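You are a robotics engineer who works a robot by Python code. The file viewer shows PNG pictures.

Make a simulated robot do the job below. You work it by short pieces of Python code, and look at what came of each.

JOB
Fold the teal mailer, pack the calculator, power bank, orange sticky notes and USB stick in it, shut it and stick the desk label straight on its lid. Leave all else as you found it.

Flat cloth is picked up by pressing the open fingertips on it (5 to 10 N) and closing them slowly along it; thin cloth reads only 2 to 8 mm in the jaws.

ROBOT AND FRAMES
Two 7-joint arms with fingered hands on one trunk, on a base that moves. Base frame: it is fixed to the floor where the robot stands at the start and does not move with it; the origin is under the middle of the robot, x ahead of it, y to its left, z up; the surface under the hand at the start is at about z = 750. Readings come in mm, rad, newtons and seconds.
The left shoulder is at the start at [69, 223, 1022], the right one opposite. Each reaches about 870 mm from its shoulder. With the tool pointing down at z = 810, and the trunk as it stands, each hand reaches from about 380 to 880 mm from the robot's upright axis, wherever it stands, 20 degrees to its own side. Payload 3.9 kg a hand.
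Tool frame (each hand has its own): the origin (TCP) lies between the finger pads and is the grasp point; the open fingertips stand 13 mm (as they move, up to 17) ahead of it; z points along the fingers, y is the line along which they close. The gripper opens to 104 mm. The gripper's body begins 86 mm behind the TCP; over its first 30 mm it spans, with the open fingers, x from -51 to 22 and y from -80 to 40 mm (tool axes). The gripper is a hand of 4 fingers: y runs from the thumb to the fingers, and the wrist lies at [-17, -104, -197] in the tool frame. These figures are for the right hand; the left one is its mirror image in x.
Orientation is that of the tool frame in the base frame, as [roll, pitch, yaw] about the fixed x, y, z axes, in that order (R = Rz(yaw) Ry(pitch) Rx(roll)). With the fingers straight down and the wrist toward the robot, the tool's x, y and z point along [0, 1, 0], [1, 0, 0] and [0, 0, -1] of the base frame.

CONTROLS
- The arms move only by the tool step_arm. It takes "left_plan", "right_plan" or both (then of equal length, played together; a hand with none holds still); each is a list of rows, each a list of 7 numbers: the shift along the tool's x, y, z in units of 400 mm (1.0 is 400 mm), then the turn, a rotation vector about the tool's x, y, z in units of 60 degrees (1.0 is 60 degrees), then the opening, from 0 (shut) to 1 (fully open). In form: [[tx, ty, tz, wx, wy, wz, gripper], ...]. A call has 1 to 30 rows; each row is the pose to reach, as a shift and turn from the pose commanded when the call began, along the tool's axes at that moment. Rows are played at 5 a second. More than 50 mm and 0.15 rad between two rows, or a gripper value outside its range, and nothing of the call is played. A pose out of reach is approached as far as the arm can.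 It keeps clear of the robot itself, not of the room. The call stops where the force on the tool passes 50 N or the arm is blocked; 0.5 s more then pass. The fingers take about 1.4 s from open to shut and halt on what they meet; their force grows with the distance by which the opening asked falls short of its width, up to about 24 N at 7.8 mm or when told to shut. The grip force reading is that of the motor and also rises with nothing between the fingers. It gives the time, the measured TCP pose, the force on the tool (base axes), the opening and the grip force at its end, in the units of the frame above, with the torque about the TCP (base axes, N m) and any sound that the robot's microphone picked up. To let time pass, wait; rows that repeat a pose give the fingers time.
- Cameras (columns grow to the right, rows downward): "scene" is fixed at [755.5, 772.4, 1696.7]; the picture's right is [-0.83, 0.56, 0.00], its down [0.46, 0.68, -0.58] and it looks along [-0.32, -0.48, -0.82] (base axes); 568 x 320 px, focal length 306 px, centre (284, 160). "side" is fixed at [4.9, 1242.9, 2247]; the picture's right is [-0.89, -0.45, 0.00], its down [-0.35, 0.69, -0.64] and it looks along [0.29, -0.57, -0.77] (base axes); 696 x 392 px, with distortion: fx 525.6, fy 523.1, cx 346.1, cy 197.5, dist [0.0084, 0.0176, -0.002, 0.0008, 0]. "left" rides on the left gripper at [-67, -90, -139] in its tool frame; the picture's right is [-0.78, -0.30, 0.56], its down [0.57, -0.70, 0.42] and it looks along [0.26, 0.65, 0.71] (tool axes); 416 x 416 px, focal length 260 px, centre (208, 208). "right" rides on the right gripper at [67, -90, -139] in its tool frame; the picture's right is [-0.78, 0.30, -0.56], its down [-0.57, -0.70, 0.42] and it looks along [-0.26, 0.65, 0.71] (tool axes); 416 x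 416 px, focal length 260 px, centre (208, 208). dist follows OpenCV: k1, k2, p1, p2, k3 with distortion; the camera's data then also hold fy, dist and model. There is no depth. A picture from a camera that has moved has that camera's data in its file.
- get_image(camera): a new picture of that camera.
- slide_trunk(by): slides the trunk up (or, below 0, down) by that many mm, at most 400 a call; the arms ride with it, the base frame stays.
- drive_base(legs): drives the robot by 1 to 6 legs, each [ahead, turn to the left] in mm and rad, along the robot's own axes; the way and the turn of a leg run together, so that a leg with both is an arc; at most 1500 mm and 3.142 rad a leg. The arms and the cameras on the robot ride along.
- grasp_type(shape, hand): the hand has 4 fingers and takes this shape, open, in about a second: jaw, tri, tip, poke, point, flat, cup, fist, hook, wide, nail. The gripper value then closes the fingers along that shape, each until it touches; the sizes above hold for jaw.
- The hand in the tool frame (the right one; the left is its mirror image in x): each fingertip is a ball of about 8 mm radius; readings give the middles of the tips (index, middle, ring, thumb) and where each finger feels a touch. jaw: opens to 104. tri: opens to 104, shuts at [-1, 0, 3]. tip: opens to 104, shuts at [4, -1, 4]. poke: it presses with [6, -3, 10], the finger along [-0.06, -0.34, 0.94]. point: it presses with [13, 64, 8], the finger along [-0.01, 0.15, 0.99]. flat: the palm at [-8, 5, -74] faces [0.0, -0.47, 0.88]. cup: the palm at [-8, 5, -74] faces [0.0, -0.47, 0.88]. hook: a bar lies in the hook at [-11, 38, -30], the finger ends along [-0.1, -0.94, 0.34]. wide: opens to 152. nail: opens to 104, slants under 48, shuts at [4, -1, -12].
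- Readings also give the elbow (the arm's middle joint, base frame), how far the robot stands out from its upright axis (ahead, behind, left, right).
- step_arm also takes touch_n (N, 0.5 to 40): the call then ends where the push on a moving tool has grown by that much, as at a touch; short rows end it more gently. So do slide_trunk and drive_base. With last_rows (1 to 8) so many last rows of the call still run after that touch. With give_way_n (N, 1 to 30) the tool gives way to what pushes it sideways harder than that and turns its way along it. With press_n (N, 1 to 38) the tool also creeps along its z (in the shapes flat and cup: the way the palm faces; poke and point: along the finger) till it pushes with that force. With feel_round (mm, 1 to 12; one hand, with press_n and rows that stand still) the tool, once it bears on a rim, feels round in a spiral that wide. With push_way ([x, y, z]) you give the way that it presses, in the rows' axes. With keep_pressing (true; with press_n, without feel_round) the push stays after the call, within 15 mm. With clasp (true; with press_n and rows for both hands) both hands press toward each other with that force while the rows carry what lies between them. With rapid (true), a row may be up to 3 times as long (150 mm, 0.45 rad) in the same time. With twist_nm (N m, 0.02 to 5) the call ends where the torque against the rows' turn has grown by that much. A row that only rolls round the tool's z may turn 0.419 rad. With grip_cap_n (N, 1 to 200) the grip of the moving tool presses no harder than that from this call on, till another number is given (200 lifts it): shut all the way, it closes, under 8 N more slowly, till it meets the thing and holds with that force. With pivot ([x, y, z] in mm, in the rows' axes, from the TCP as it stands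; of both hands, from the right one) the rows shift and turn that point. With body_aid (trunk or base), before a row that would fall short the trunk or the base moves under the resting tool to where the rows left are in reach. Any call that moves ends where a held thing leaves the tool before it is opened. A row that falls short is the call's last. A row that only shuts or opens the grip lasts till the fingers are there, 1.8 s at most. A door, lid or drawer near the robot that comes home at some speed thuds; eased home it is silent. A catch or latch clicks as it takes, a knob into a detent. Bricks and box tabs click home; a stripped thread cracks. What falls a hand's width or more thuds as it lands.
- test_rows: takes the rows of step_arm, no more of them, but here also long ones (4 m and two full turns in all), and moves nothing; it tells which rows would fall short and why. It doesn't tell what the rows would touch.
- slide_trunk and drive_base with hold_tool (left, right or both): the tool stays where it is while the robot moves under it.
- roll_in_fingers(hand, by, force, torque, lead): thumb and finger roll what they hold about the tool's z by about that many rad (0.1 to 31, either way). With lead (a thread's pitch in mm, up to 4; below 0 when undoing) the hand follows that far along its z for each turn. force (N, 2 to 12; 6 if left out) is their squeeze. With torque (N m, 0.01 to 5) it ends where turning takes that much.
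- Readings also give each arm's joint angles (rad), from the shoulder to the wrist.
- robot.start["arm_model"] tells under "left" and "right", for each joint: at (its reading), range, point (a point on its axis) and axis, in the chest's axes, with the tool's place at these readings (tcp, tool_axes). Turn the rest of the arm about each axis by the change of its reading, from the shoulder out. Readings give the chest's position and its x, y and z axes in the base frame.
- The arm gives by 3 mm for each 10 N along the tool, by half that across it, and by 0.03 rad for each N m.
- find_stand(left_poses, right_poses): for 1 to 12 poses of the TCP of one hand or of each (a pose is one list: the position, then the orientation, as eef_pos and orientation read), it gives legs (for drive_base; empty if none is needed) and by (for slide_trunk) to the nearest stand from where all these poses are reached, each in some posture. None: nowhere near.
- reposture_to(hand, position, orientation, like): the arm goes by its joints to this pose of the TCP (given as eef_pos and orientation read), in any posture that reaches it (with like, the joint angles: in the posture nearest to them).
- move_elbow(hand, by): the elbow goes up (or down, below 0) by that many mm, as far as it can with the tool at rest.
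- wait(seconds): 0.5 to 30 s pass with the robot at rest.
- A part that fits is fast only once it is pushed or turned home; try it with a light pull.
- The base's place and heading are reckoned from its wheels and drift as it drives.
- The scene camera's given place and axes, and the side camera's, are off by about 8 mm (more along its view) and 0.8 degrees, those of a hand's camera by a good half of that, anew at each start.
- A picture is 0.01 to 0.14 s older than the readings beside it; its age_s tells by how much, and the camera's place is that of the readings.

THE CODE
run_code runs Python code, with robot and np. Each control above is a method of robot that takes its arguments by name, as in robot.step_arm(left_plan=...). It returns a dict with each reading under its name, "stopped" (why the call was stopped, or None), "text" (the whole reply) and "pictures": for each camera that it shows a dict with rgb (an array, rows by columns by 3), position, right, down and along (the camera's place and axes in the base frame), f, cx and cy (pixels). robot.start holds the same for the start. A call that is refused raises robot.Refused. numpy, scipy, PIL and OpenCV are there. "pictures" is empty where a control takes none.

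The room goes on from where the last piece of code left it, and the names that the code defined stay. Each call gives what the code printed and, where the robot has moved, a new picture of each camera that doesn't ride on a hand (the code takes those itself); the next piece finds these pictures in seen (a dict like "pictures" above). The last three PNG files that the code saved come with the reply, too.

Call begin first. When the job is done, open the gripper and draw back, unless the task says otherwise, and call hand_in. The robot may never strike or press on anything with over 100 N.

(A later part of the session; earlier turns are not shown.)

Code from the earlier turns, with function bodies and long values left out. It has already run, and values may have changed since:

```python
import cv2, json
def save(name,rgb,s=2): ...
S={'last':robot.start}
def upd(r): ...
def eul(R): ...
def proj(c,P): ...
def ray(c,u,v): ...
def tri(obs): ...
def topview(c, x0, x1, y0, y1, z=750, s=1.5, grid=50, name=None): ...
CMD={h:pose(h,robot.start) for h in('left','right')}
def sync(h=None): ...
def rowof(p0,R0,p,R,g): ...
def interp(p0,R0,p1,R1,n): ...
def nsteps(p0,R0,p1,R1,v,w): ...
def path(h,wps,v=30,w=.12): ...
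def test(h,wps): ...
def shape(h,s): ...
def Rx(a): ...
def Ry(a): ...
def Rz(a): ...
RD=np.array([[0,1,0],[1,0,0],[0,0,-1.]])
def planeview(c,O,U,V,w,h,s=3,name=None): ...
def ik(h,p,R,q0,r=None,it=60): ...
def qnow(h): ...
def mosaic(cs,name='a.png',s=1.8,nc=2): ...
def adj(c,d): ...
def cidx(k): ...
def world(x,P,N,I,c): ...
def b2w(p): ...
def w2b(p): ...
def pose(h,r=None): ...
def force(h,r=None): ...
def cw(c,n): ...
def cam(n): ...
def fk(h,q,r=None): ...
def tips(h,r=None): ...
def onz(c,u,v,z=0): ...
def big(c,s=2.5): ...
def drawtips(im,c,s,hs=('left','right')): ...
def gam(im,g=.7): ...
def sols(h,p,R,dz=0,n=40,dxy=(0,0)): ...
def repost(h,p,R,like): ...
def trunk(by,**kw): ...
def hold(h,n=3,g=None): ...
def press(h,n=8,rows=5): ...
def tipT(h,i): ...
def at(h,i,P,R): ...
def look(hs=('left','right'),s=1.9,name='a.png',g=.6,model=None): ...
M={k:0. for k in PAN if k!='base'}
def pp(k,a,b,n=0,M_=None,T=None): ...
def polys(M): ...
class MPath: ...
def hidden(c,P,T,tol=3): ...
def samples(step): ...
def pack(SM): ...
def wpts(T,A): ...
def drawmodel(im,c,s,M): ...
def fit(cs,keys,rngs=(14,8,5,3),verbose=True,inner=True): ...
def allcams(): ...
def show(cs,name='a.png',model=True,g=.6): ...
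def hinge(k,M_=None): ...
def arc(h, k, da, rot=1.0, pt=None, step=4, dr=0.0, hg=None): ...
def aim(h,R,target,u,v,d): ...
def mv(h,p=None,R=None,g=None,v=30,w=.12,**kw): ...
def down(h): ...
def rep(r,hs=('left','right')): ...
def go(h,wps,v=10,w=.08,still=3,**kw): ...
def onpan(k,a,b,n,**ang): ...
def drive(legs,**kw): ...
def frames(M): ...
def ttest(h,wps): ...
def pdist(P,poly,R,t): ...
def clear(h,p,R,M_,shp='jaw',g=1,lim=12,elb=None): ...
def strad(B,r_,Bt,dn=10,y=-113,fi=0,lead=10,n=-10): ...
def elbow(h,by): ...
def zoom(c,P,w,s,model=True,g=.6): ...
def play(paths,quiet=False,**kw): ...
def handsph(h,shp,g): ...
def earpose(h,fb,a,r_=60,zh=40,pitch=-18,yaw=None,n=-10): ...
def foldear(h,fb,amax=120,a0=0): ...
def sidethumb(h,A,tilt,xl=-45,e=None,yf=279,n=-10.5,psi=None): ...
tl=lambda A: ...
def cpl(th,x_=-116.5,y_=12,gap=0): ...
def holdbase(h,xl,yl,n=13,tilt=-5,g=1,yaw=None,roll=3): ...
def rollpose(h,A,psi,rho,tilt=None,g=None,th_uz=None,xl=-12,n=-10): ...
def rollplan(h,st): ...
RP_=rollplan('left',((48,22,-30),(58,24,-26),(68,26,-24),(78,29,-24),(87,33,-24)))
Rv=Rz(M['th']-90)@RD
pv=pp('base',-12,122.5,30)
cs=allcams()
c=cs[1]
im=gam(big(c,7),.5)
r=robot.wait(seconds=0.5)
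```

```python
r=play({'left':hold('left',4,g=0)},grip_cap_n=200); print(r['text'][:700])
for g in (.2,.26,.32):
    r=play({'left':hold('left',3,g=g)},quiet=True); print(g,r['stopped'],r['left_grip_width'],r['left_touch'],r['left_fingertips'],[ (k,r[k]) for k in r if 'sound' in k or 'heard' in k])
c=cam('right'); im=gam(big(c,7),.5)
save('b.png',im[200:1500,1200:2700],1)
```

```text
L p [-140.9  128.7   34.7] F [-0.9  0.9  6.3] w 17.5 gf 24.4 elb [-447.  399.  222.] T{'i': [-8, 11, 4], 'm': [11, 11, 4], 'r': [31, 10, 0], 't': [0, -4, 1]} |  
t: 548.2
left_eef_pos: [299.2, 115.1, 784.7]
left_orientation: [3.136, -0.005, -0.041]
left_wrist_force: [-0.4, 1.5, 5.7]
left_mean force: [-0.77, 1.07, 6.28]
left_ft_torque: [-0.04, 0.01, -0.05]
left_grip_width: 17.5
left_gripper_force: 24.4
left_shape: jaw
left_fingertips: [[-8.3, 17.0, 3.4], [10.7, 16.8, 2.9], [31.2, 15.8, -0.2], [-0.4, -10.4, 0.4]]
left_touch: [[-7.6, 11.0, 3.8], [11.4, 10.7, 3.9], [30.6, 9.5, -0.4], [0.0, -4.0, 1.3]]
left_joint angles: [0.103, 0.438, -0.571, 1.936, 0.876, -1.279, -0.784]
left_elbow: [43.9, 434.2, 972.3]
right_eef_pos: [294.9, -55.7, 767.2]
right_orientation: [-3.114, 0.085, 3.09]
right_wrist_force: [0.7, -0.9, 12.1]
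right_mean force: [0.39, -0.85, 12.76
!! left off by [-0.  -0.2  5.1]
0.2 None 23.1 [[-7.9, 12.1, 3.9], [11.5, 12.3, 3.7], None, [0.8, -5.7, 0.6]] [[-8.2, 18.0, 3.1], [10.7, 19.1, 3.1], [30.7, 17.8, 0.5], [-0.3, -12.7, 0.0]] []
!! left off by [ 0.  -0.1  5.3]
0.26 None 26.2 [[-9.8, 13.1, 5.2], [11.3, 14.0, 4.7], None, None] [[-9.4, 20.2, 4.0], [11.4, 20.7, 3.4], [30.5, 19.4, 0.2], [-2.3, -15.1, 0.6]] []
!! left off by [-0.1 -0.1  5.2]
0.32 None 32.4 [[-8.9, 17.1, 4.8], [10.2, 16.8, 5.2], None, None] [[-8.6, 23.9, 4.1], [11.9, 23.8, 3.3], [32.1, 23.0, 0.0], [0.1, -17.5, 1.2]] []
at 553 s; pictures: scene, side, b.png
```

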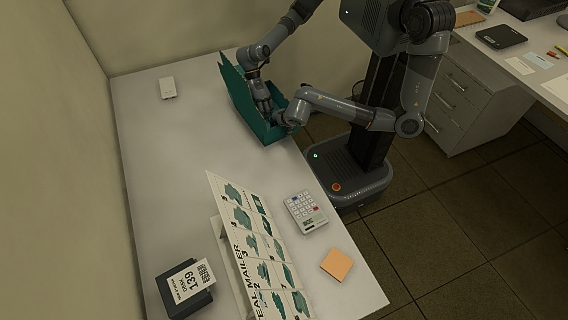

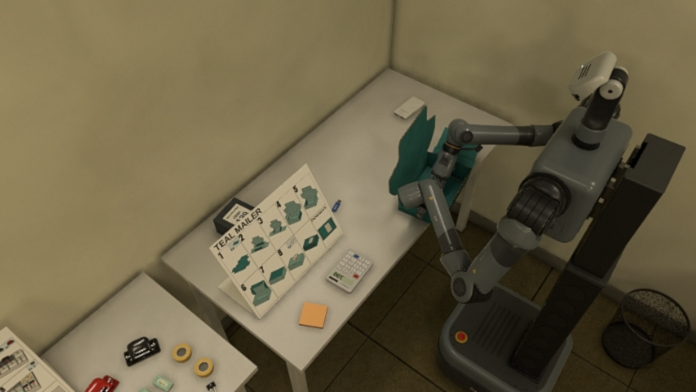

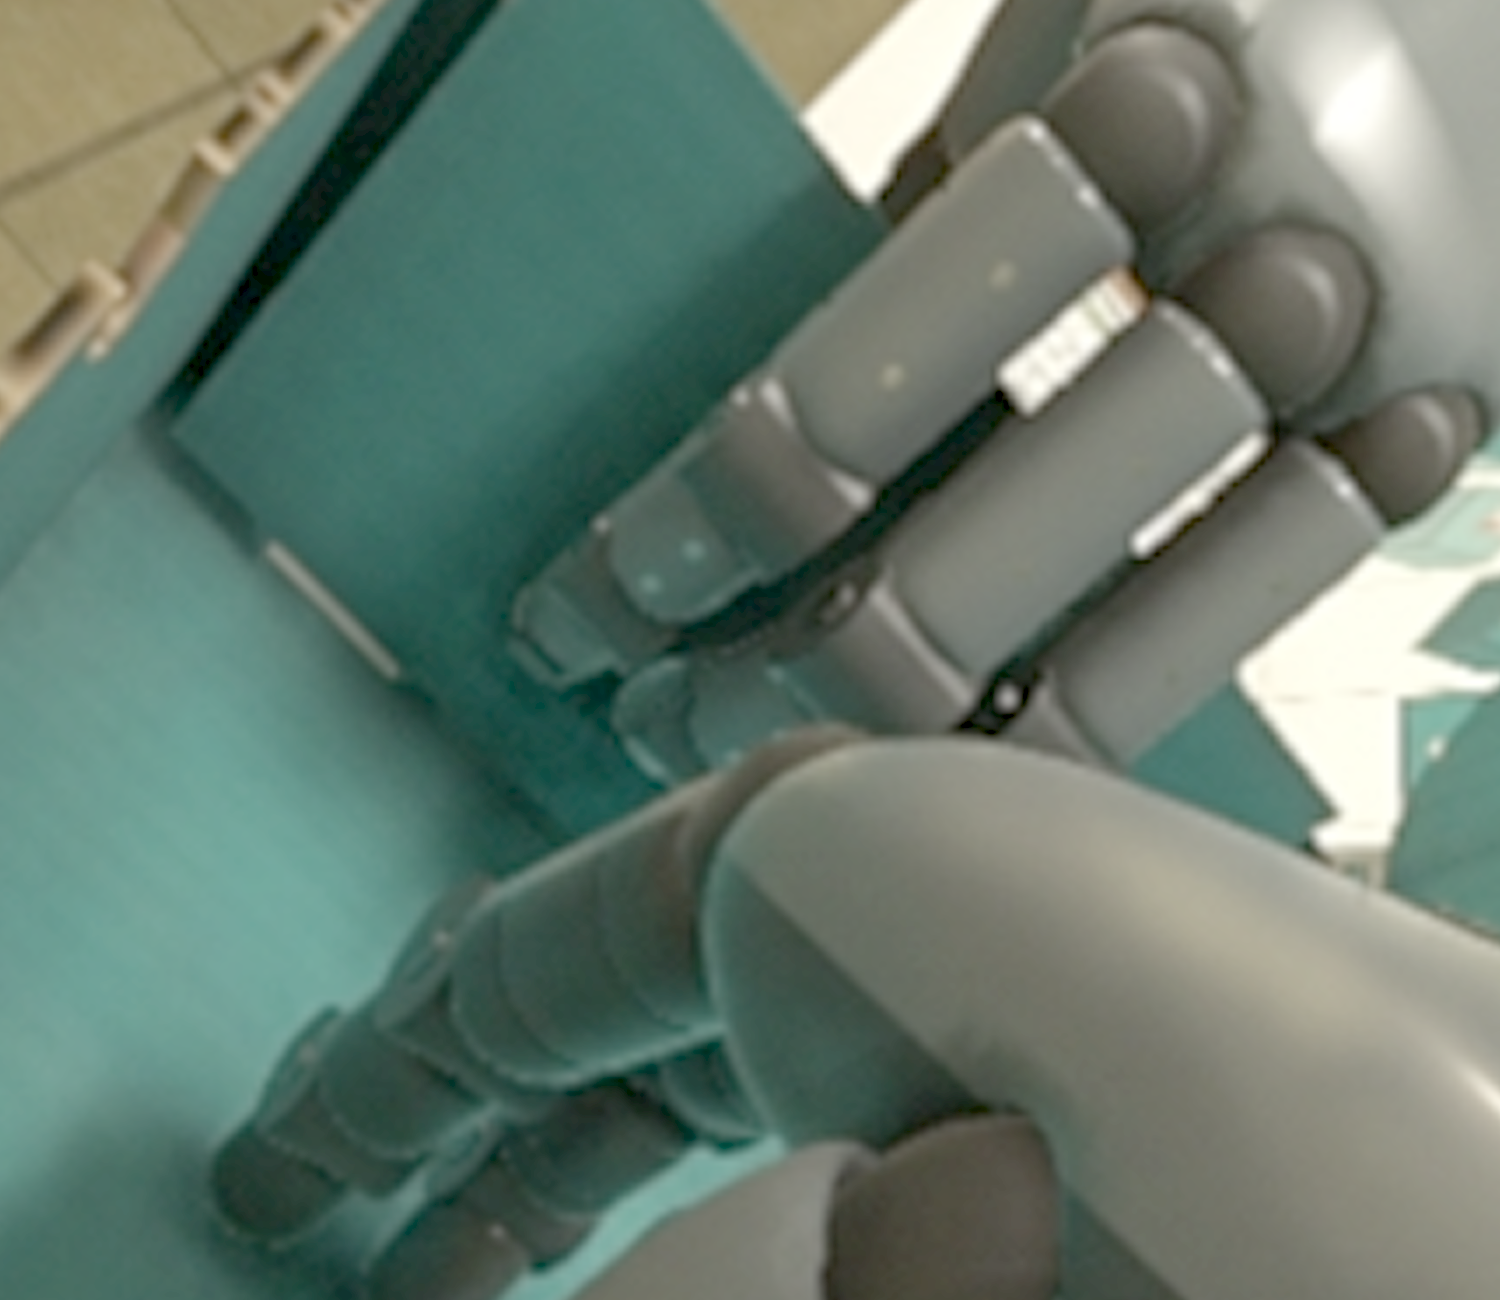

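```python
def tw(h):
    r=S['last'];p,R=pose(h);t=r.get(h+'_touch') or []
    o=[]
    for q in t:
        o.append(None if not q else (Rz(-M['th'])@(p+R@np.array(q)-[M['x'],M['y'],0])).round(1).tolist())
    return o
p,R=CMD['left']
for dz in (3,6,9):
    r=go('left',[(p+[0,0,dz],R,.32)],still=3); print(tw('left'))
r=play({'left':hold('left',6,g=0)}); print(tw('left'), r['left_fingertips'])
c=cam('right'); im=gam(big(c,7),.5)
save('b.png',im[200:1500,1200:2700],1)
```

```text
L p [-140.9  128.4   35. ] F [ 0.2 -1.   0.7] w 31.9 gf 0.0 elb [-447.  399.  222.] T{'i': [-9, 16, 6], 'm': [12, 16, 4]} |  
[[-21.6, 106.8, 29.1], [-0.9, 106.4, 31.4], None, None]
L p [-141.2  128.7   37.9] F [-0.1 -1.5 -0. ] w 33.1 gf 0.0 elb [-449.  401.  220.] T{'i': [-8, 17, 4]} |  
[[-20.8, 106.2, 33.5], None, None, None]
L p [-141.5  128.8   41.2] F [ 0.3 -1.6  0.2] w 32.4 gf 0.0 elb [-451.  402.  219.] T{'i': [-9, 17, 5], 'm': [11, 17, 5]} |  
[[-22.0, 105.8, 36.1], [-1.6, 106.4, 36.5], None, None]
L p [-141.6  131.4   39.9] F [-0.3  2.1  0.2] w 13.8 gf 23.8 elb [-447.  401.  221.] T{'i': [-8, 11, 2], 'm': [10, 11, 3], 'r': [31, 10, 0], 't': [0, 1, 1]} |  
[[-20.4, 115.0, 38.0], [-2.3, 114.5, 36.8], [18.1, 115.5, 39.8], [-12.3, 124.4, 39.0]] [[-7.6, 14.8, 2.7], [11.2, 15.7, 2.7], [31.4, 15.9, 0.6], [0.2, -5.0, 0.6]]
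at 560 s; pictures: scene, side, b.png
```

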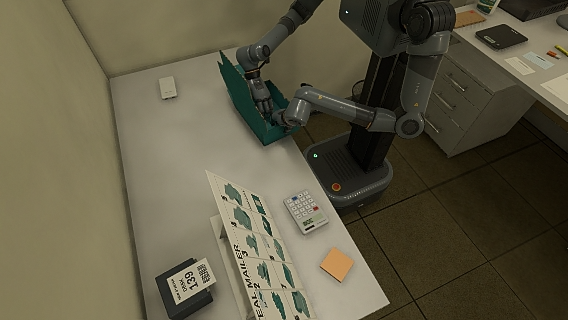

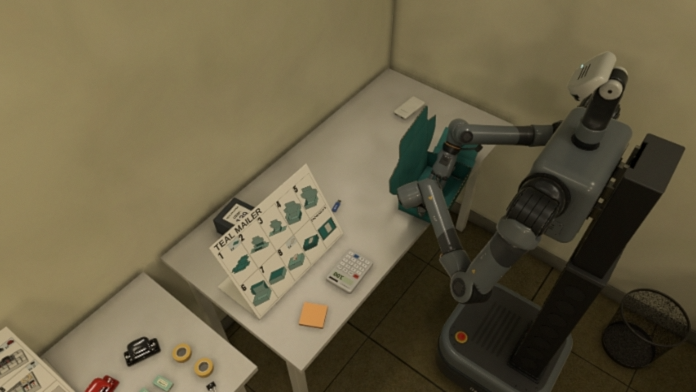

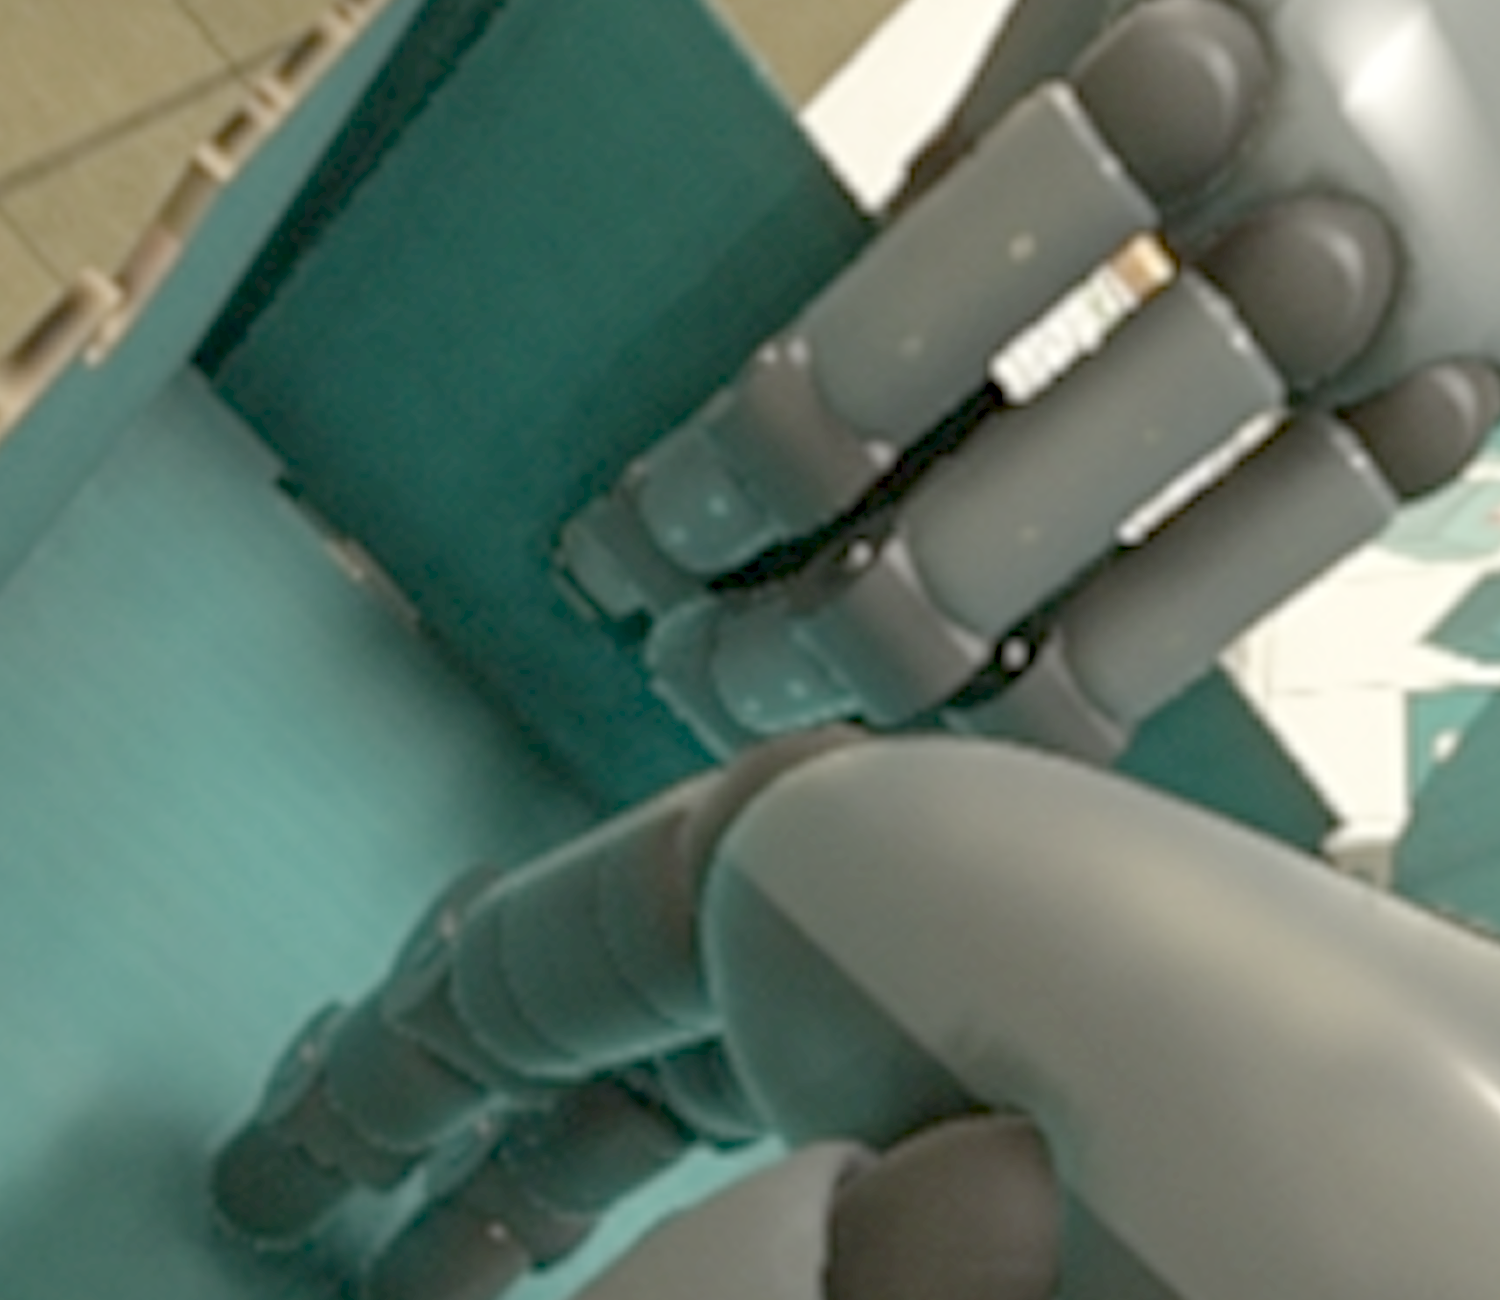

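```python
print([l for l in r['text'].split('\n') if not l.startswith(('left_','right_'))]); print([k for k in robot.start if not k.startswith(('left_','right_'))])
for g in (.22,.32):
    r=play({'left':hold('left',3,g=g)}); print(tw('left'))
c=cam('right'); im=gam(big(c,7),.5)
save('b.png',im[200:1500,1200:2700],1)
```

```text
['t: 559.5', "left joints allow a turn about the tool's z of: [3.316, -1.396]", 'trunk travel left (down, up): [-688.0, 252.0]', 'robot x, y, heading: [-134.3, 126.7, -0.16]', 'stands out: [510.0, 239.0, 406.0, 449.0]', 'chest position: [-133.8, 130.5, 1234.7]', 'chest axes: [[0.9879, -0.1549, 0.0009], [0.1549, 0.9879, -0.0006], [-0.0008, 0.0007, 1.0]]']
['stopped', 'text', 't', 'trunk travel left (down, up)', 'robot x, y, heading', 'stands out', 'chest position', 'chest axes', 'pictures', 'arm_model']
!! left off by [-2.1  4.7 -1.6]
L p [-142.6  133.1   38.9] F [-0.4  0.6  0. ] w 22.0 gf 0.1 elb [-447.  405.  223.]  |  
[]
!! left off by [-2.   4.7 -1.6]
L p [-142.5  133.1   38.9] F [-0.2 -0.  -0.1] w 31.2 gf 0.0 elb [-447.  405.  223.]  |  
[]
at 564 s; pictures: scene, side, b.png
```

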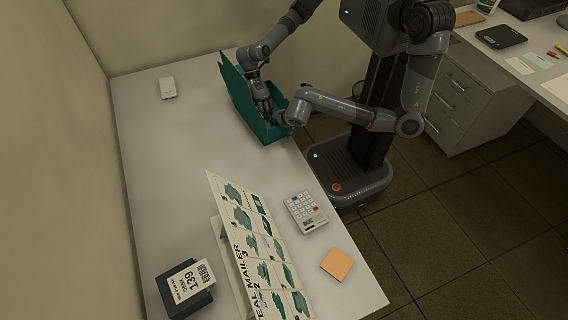

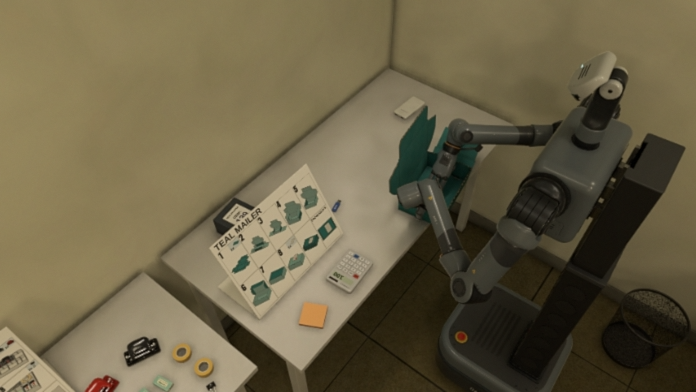

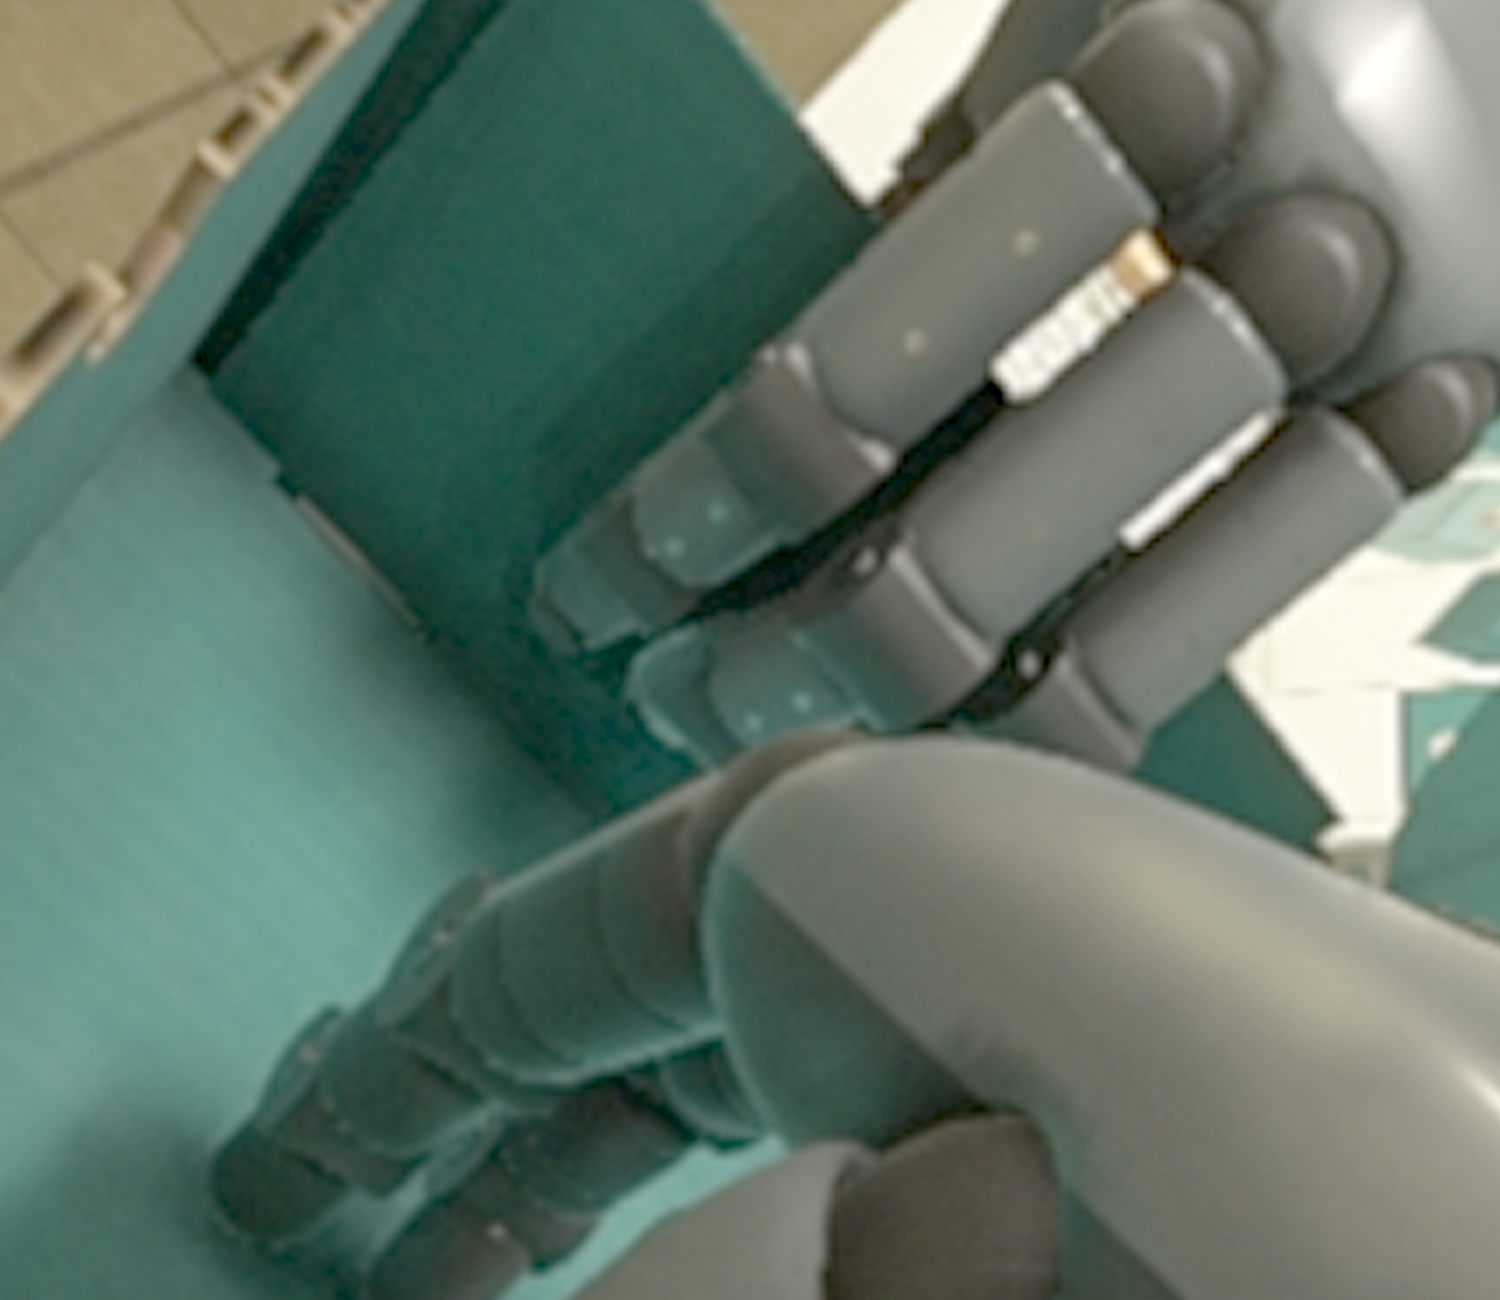

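```python
sync('left');p,R=CMD['left']
p=pp('base',-12,122,38)
r=go('left',[(p,R,.32)],still=1)
r=go('left',[(p+[0,0,-9],R,.32)],v=2,still=2,touch_n=8); print(tw('left'))
sync('left')
r=play({'left':hold('left',6,g=0)}); print(tw('left'))
r=play({'left':hold('left',3,g=.45)}); print(tw('left'))
c=cam('right'); im=gam(big(c,7),.5)
save('b.png',im[200:1500,1200:2700],1)
```

```text
L p [-137.9  123.7   40.4] F [ 0.3  0.6 -0.2] w 31.1 gf 0.0 elb [-443.  398.  222.]  |  
L p [-139.6  123.7   31.7] F [-0.2  0.3 -0.1] w 31.1 gf 0.0 elb [-444.  396.  223.]  |  
[]
L p [-139.6  123.5   31.7] F [-0.1 -0.6  0.2] w 1.7 gf 24.2 elb [-444.  396.  223.] T{'i': [-7, 2, 4], 'm': [10, 2, 4], 'r': [30, 2, 1], 't': [1, -7, 3]} |  
[[-18.8, 115.3, 27.4], [-1.6, 115.4, 28.2], [18.2, 115.6, 30.6], [-10.8, 125.0, 28.7]]
L p [-139.5  123.8   31.7] F [-0.2 -0.4 -0. ] w 46.6 gf 0.0 elb [-444.  396.  223.]  |  
[]
at 571 s; pictures: scene, side, b.png
```

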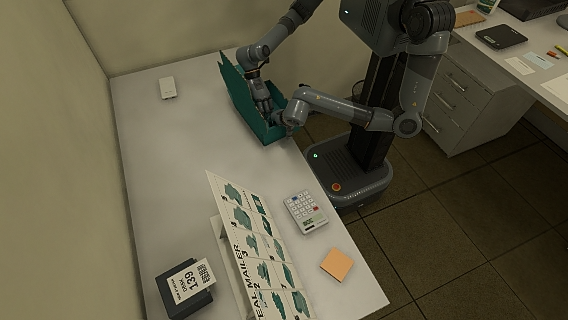

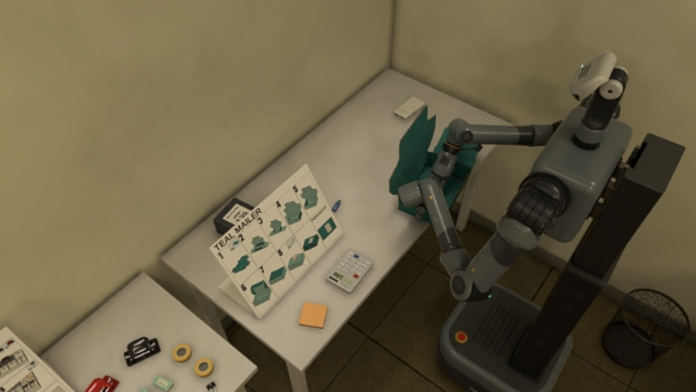

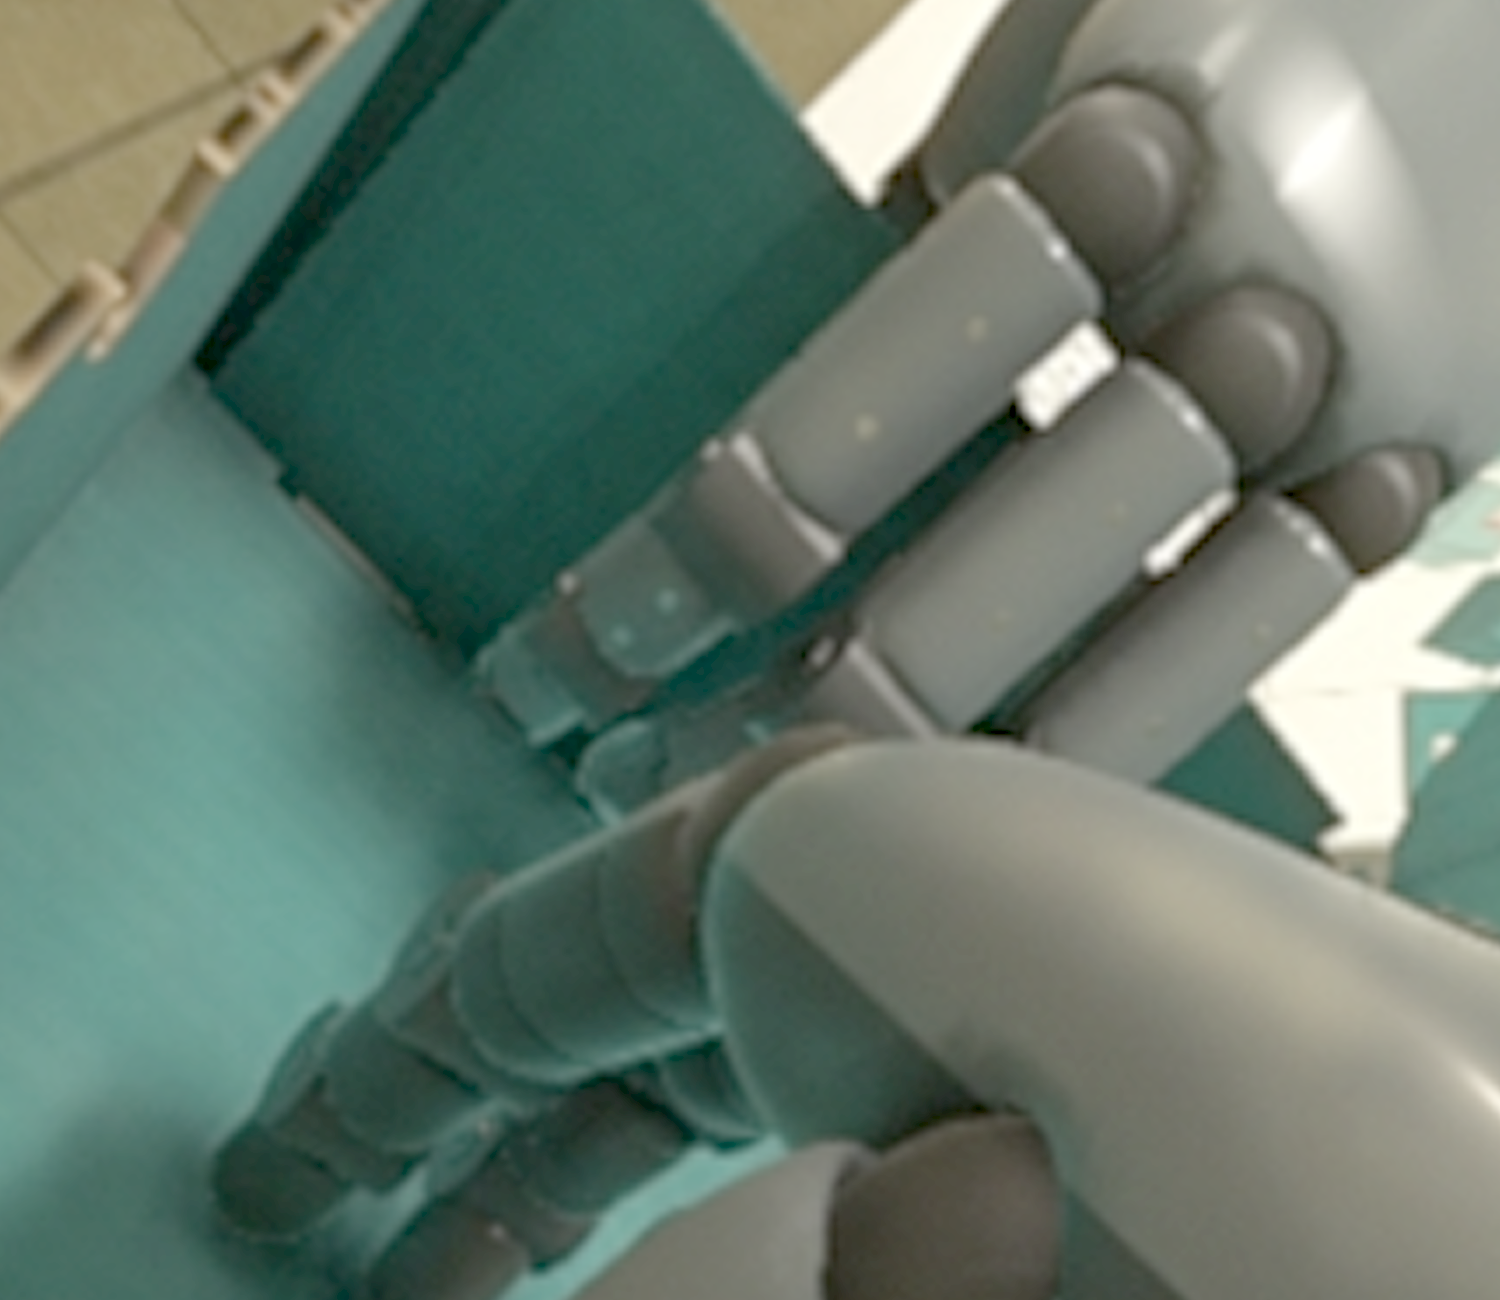

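```python
p,R=CMD['left']
go('left',[(p+[0,0,90],R,.45),(p+[-10,50,130],R,.45)],v=20)
p,R=pose('right');sync('right')
mv('right',p+[0,0,12],v=6);sync('right')
p,R=CMD['right']
Rn=Rz(M['th']+90)@RD
wp=pp('base',-12,20,22)
print(clear('right',wp,Rn,M,'jaw',.8))
go('right',[(wp,Rn,1)],v=12)
cs=allcams()
c=cs[1]; save('b.png',gam(big(c,3.8),.5),1)
fit(cs,['x','y','th'],[3,3,2]); print(M); show(cs)
```

```text
L p [-150.   175.3  162.8] F [0.2 0.1 0.2] w 46.6 gf 0.1 elb [-440.  432.  239.]  |  
!! right off by [-1.2 -0.  -7.4]
R p [-115.8  -40.9   22.2] F [-0.2 -0.1 -0.2] w 85.3 gf 0.1 elb [-410. -299.  247.]  |  
base:mtip=8 base:itip=9 base:ttip=9 table:mtip=10
R p [-126.6   25.    24.2] F [ 0.2  0.  -0.2] w 95.2 gf 0.1 elb [-390. -269.  237.]  |  
x=-112.5±0.2 y=7.1±0.2 th=7.5±0.1 n [71, 31, 166, 136] med 0.35
{'F': 86.86863540131417, 'B': 84.24762163461502, 'lid': 0.7292156885234657, 'tuck': 0.0, 'eFL': 90, 'eBL': 90, 'oL': 90, 'sL': 90, 'iL': 90, 'dL': 0.0, 'eFR': 86.55496334019666, 'eBR': 83.4533316370759, 'oR': 37.73977115716024, 'sR': 0, 'iR': 0.6763254828440993, 'dR': 1.7415616737813981, 'x': -112.47047939988303, 'y': 7.094255572855147, 'th': 7.499267188066277, 'pb': 0}
at 577 s; pictures: scene, side, b.png, a.png
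```

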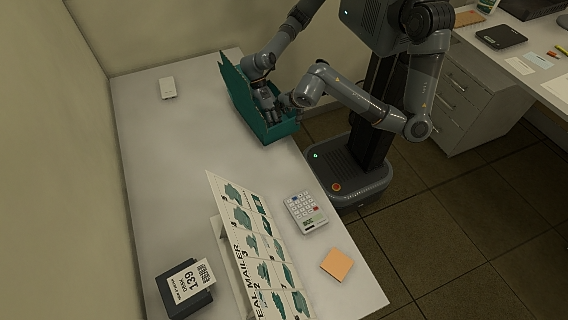

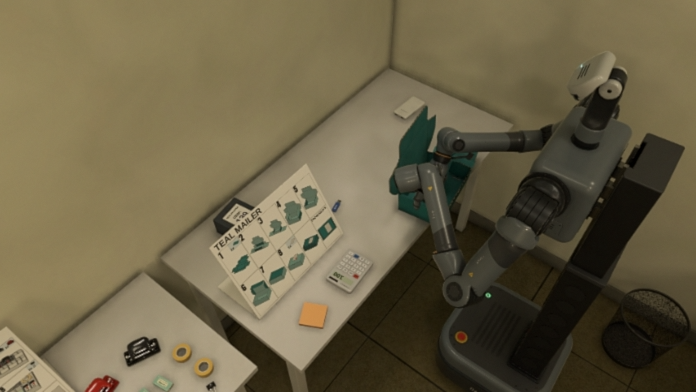

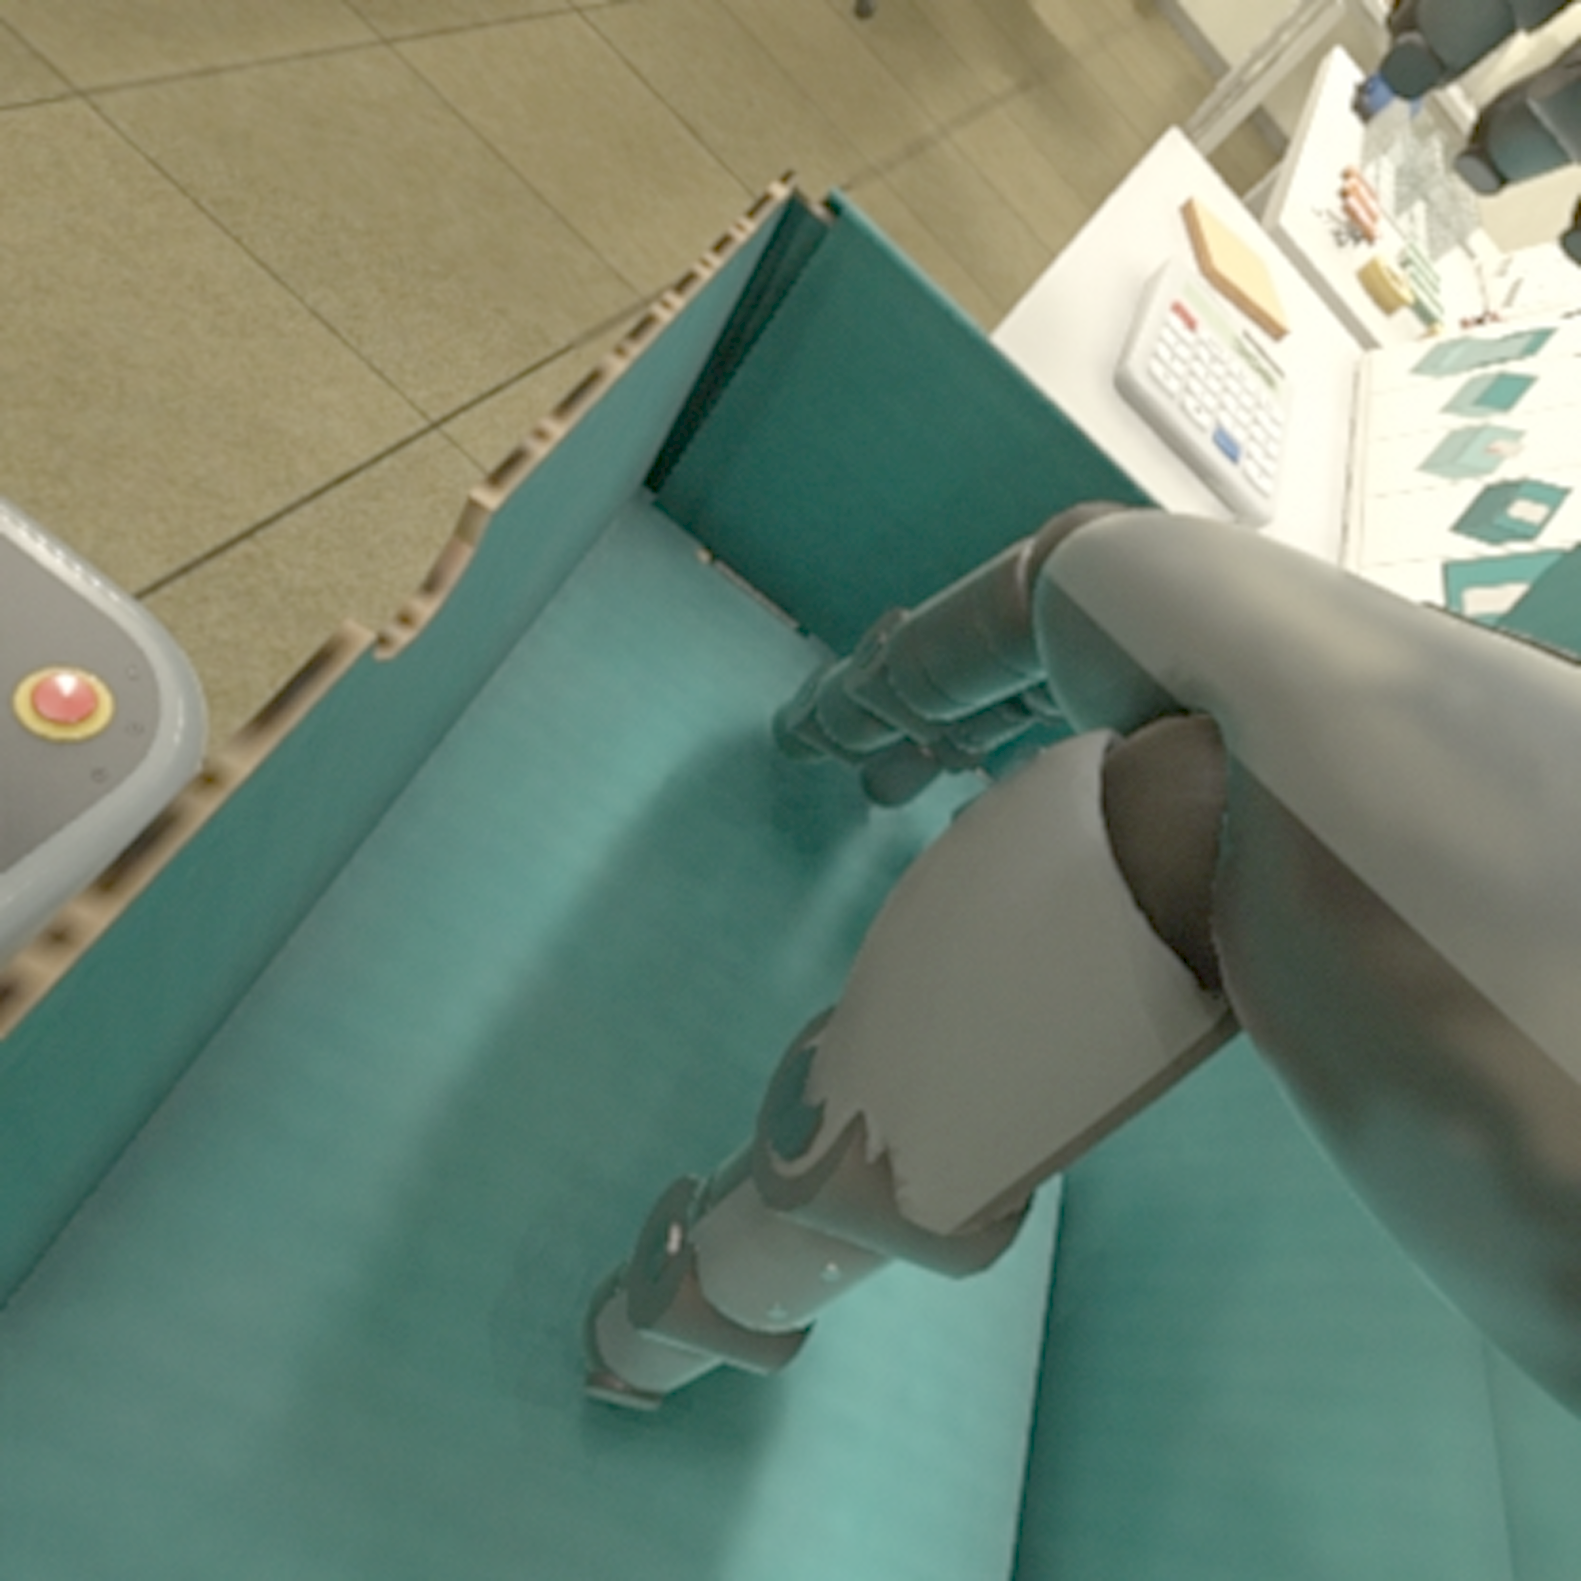

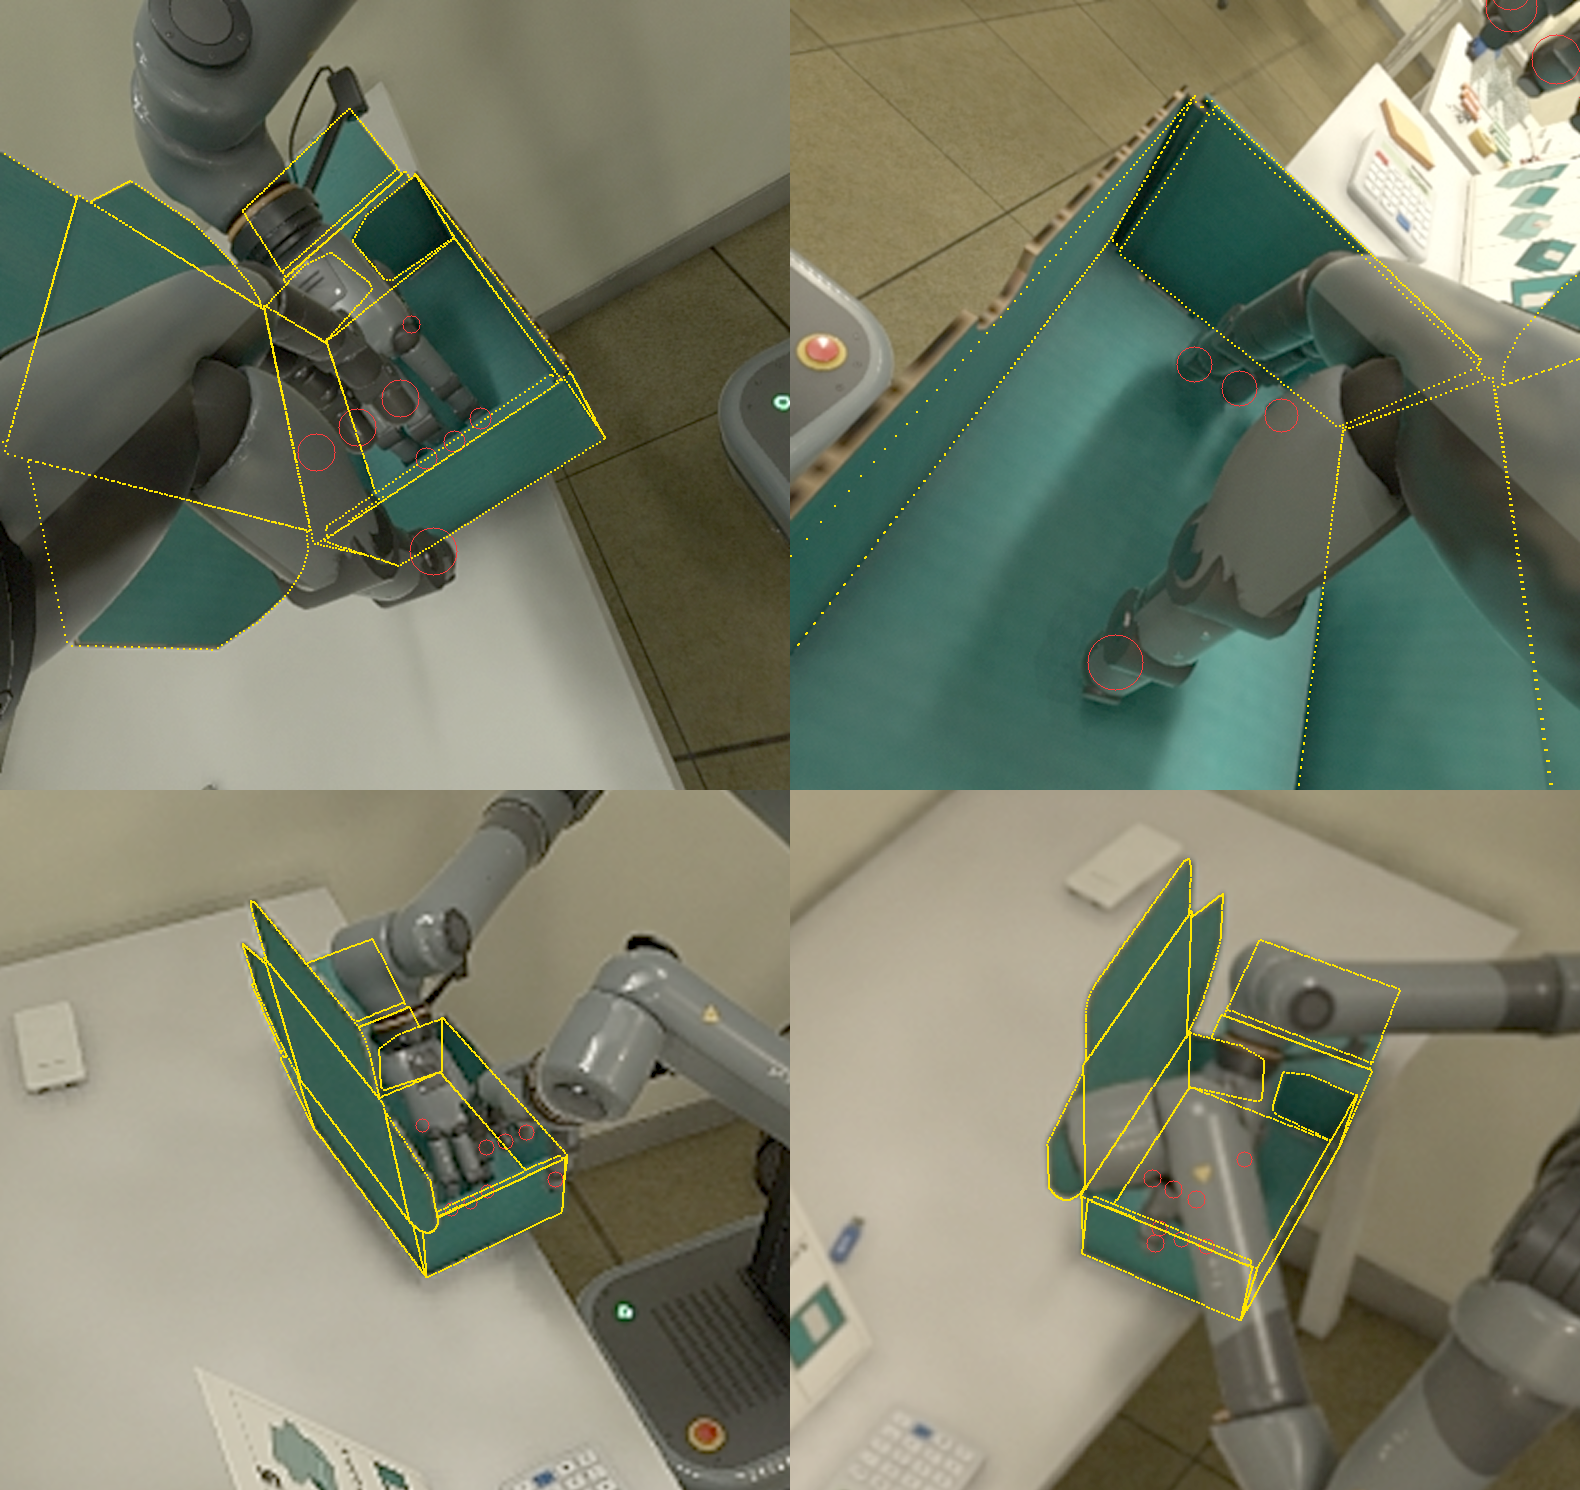

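```python
holdbase('right',-10,-30,g=.8)
RL=Rz(M['th']-90)@RD
pt=pp('base',-30,122,30)
print(clear('left',pt,RL,M,'jaw',.35))
go('left',[(pt+[0,0,85],RL,.35),(pt,RL,.35)],v=15)
def tabpic(x=-47,sg=1,h='right'):
    c=cam(h);u,v=proj(c,pp('base',x,sg*118,2))[0];s=12;w=780/s
    A=np.array([[s,0,-(u-w/2)*s],[0,s,-(v-w/2)*s]])
    return gam(cv2.warpAffine(np.ascontiguousarray(c['rgb']),A,(780,780),flags=cv2.INTER_CUBIC),.45)
I=[tabpic()]
r=play({'left':hold('left',6,g=0)}); print(tw('left'));I.append(tabpic())
H=pp('base',-30,126,0);ax=Rz(M['th'])@np.array([1,0,0])
from scipy.spatial.transform import Rotation as Rot
def rock(h,H,a,p0,R0,g=0):
    Q=Rot.from_rotvec(ax*np.radians(a)).as_matrix()
    return go(h,[(H+Q@(p0-H),Q@R0,g)],v=3,w=.03,still=3)
sync('left');p0,R0=CMD['left']
rock('left',H,-6,p0,R0);print(tw('left'));I.append(tabpic())
rock('left',H,0,p0,R0);print(tw('left'));I.append(tabpic())
save('b.png',np.vstack([np.hstack(I[:2]),np.hstack(I[2:])]),1)
```

```text
R p [-119.2  -22.8   17.7] F [-1.3 -2.8 11.1] w 81.9 gf 0.1 elb [-407. -294.  243.] T{'i': [16, 54, 11]} |  
oL:ttip=11
L p [-158.9  125.5   32. ] F [-0.1 -0.5 -0.3] w 37.5 gf 0.0 elb [-461.  405.  221.]  |  
L p [-158.   125.8   31.1] F [-0.1  0.4  0.1] w 7.3 gf 24.3 elb [-461.  405.  221.] T{'i': [-9, 6, 4], 'm': [11, 6, 3], 'r': [30, 6, 0], 't': [0, -4, 2]} |  
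[[-38.3, 118.2, 27.3], [-18.8, 117.1, 28.1], [0.3, 117.9, 30.7], [-29.8, 127.8, 29.2]]
L p [-158.3  127.1   32.4] F [-0.1 -2.  -0. ] w 6.5 gf 24.1 elb [-472.  407.  221.] T{'i': [-8, 6, 3], 'm': [11, 5, 3], 'r': [30, 6, -1], 't': [0, -3, 1]} |  
[[-37.8, 118.9, 30.3], [-19.1, 119.2, 29.9], [0.6, 119.1, 33.6], [-30.0, 128.0, 30.8]]
L p [-158.4  126.1   32.8] F [-0.7  1.8 -0.1] w 6.2 gf 24.2 elb [-461.  404.  221.] T{'i': [-8, 4, 4], 'm': [11, 5, 4], 'r': [30, 5, -1], 't': [0, -4, 2]} |  
[[-38.3, 119.6, 28.7], [-18.8, 118.8, 28.8], [-0.6, 118.6, 33.6], [-30.0, 127.8, 30.7]]
at 594 s; pictures: scene, side, b.png
```

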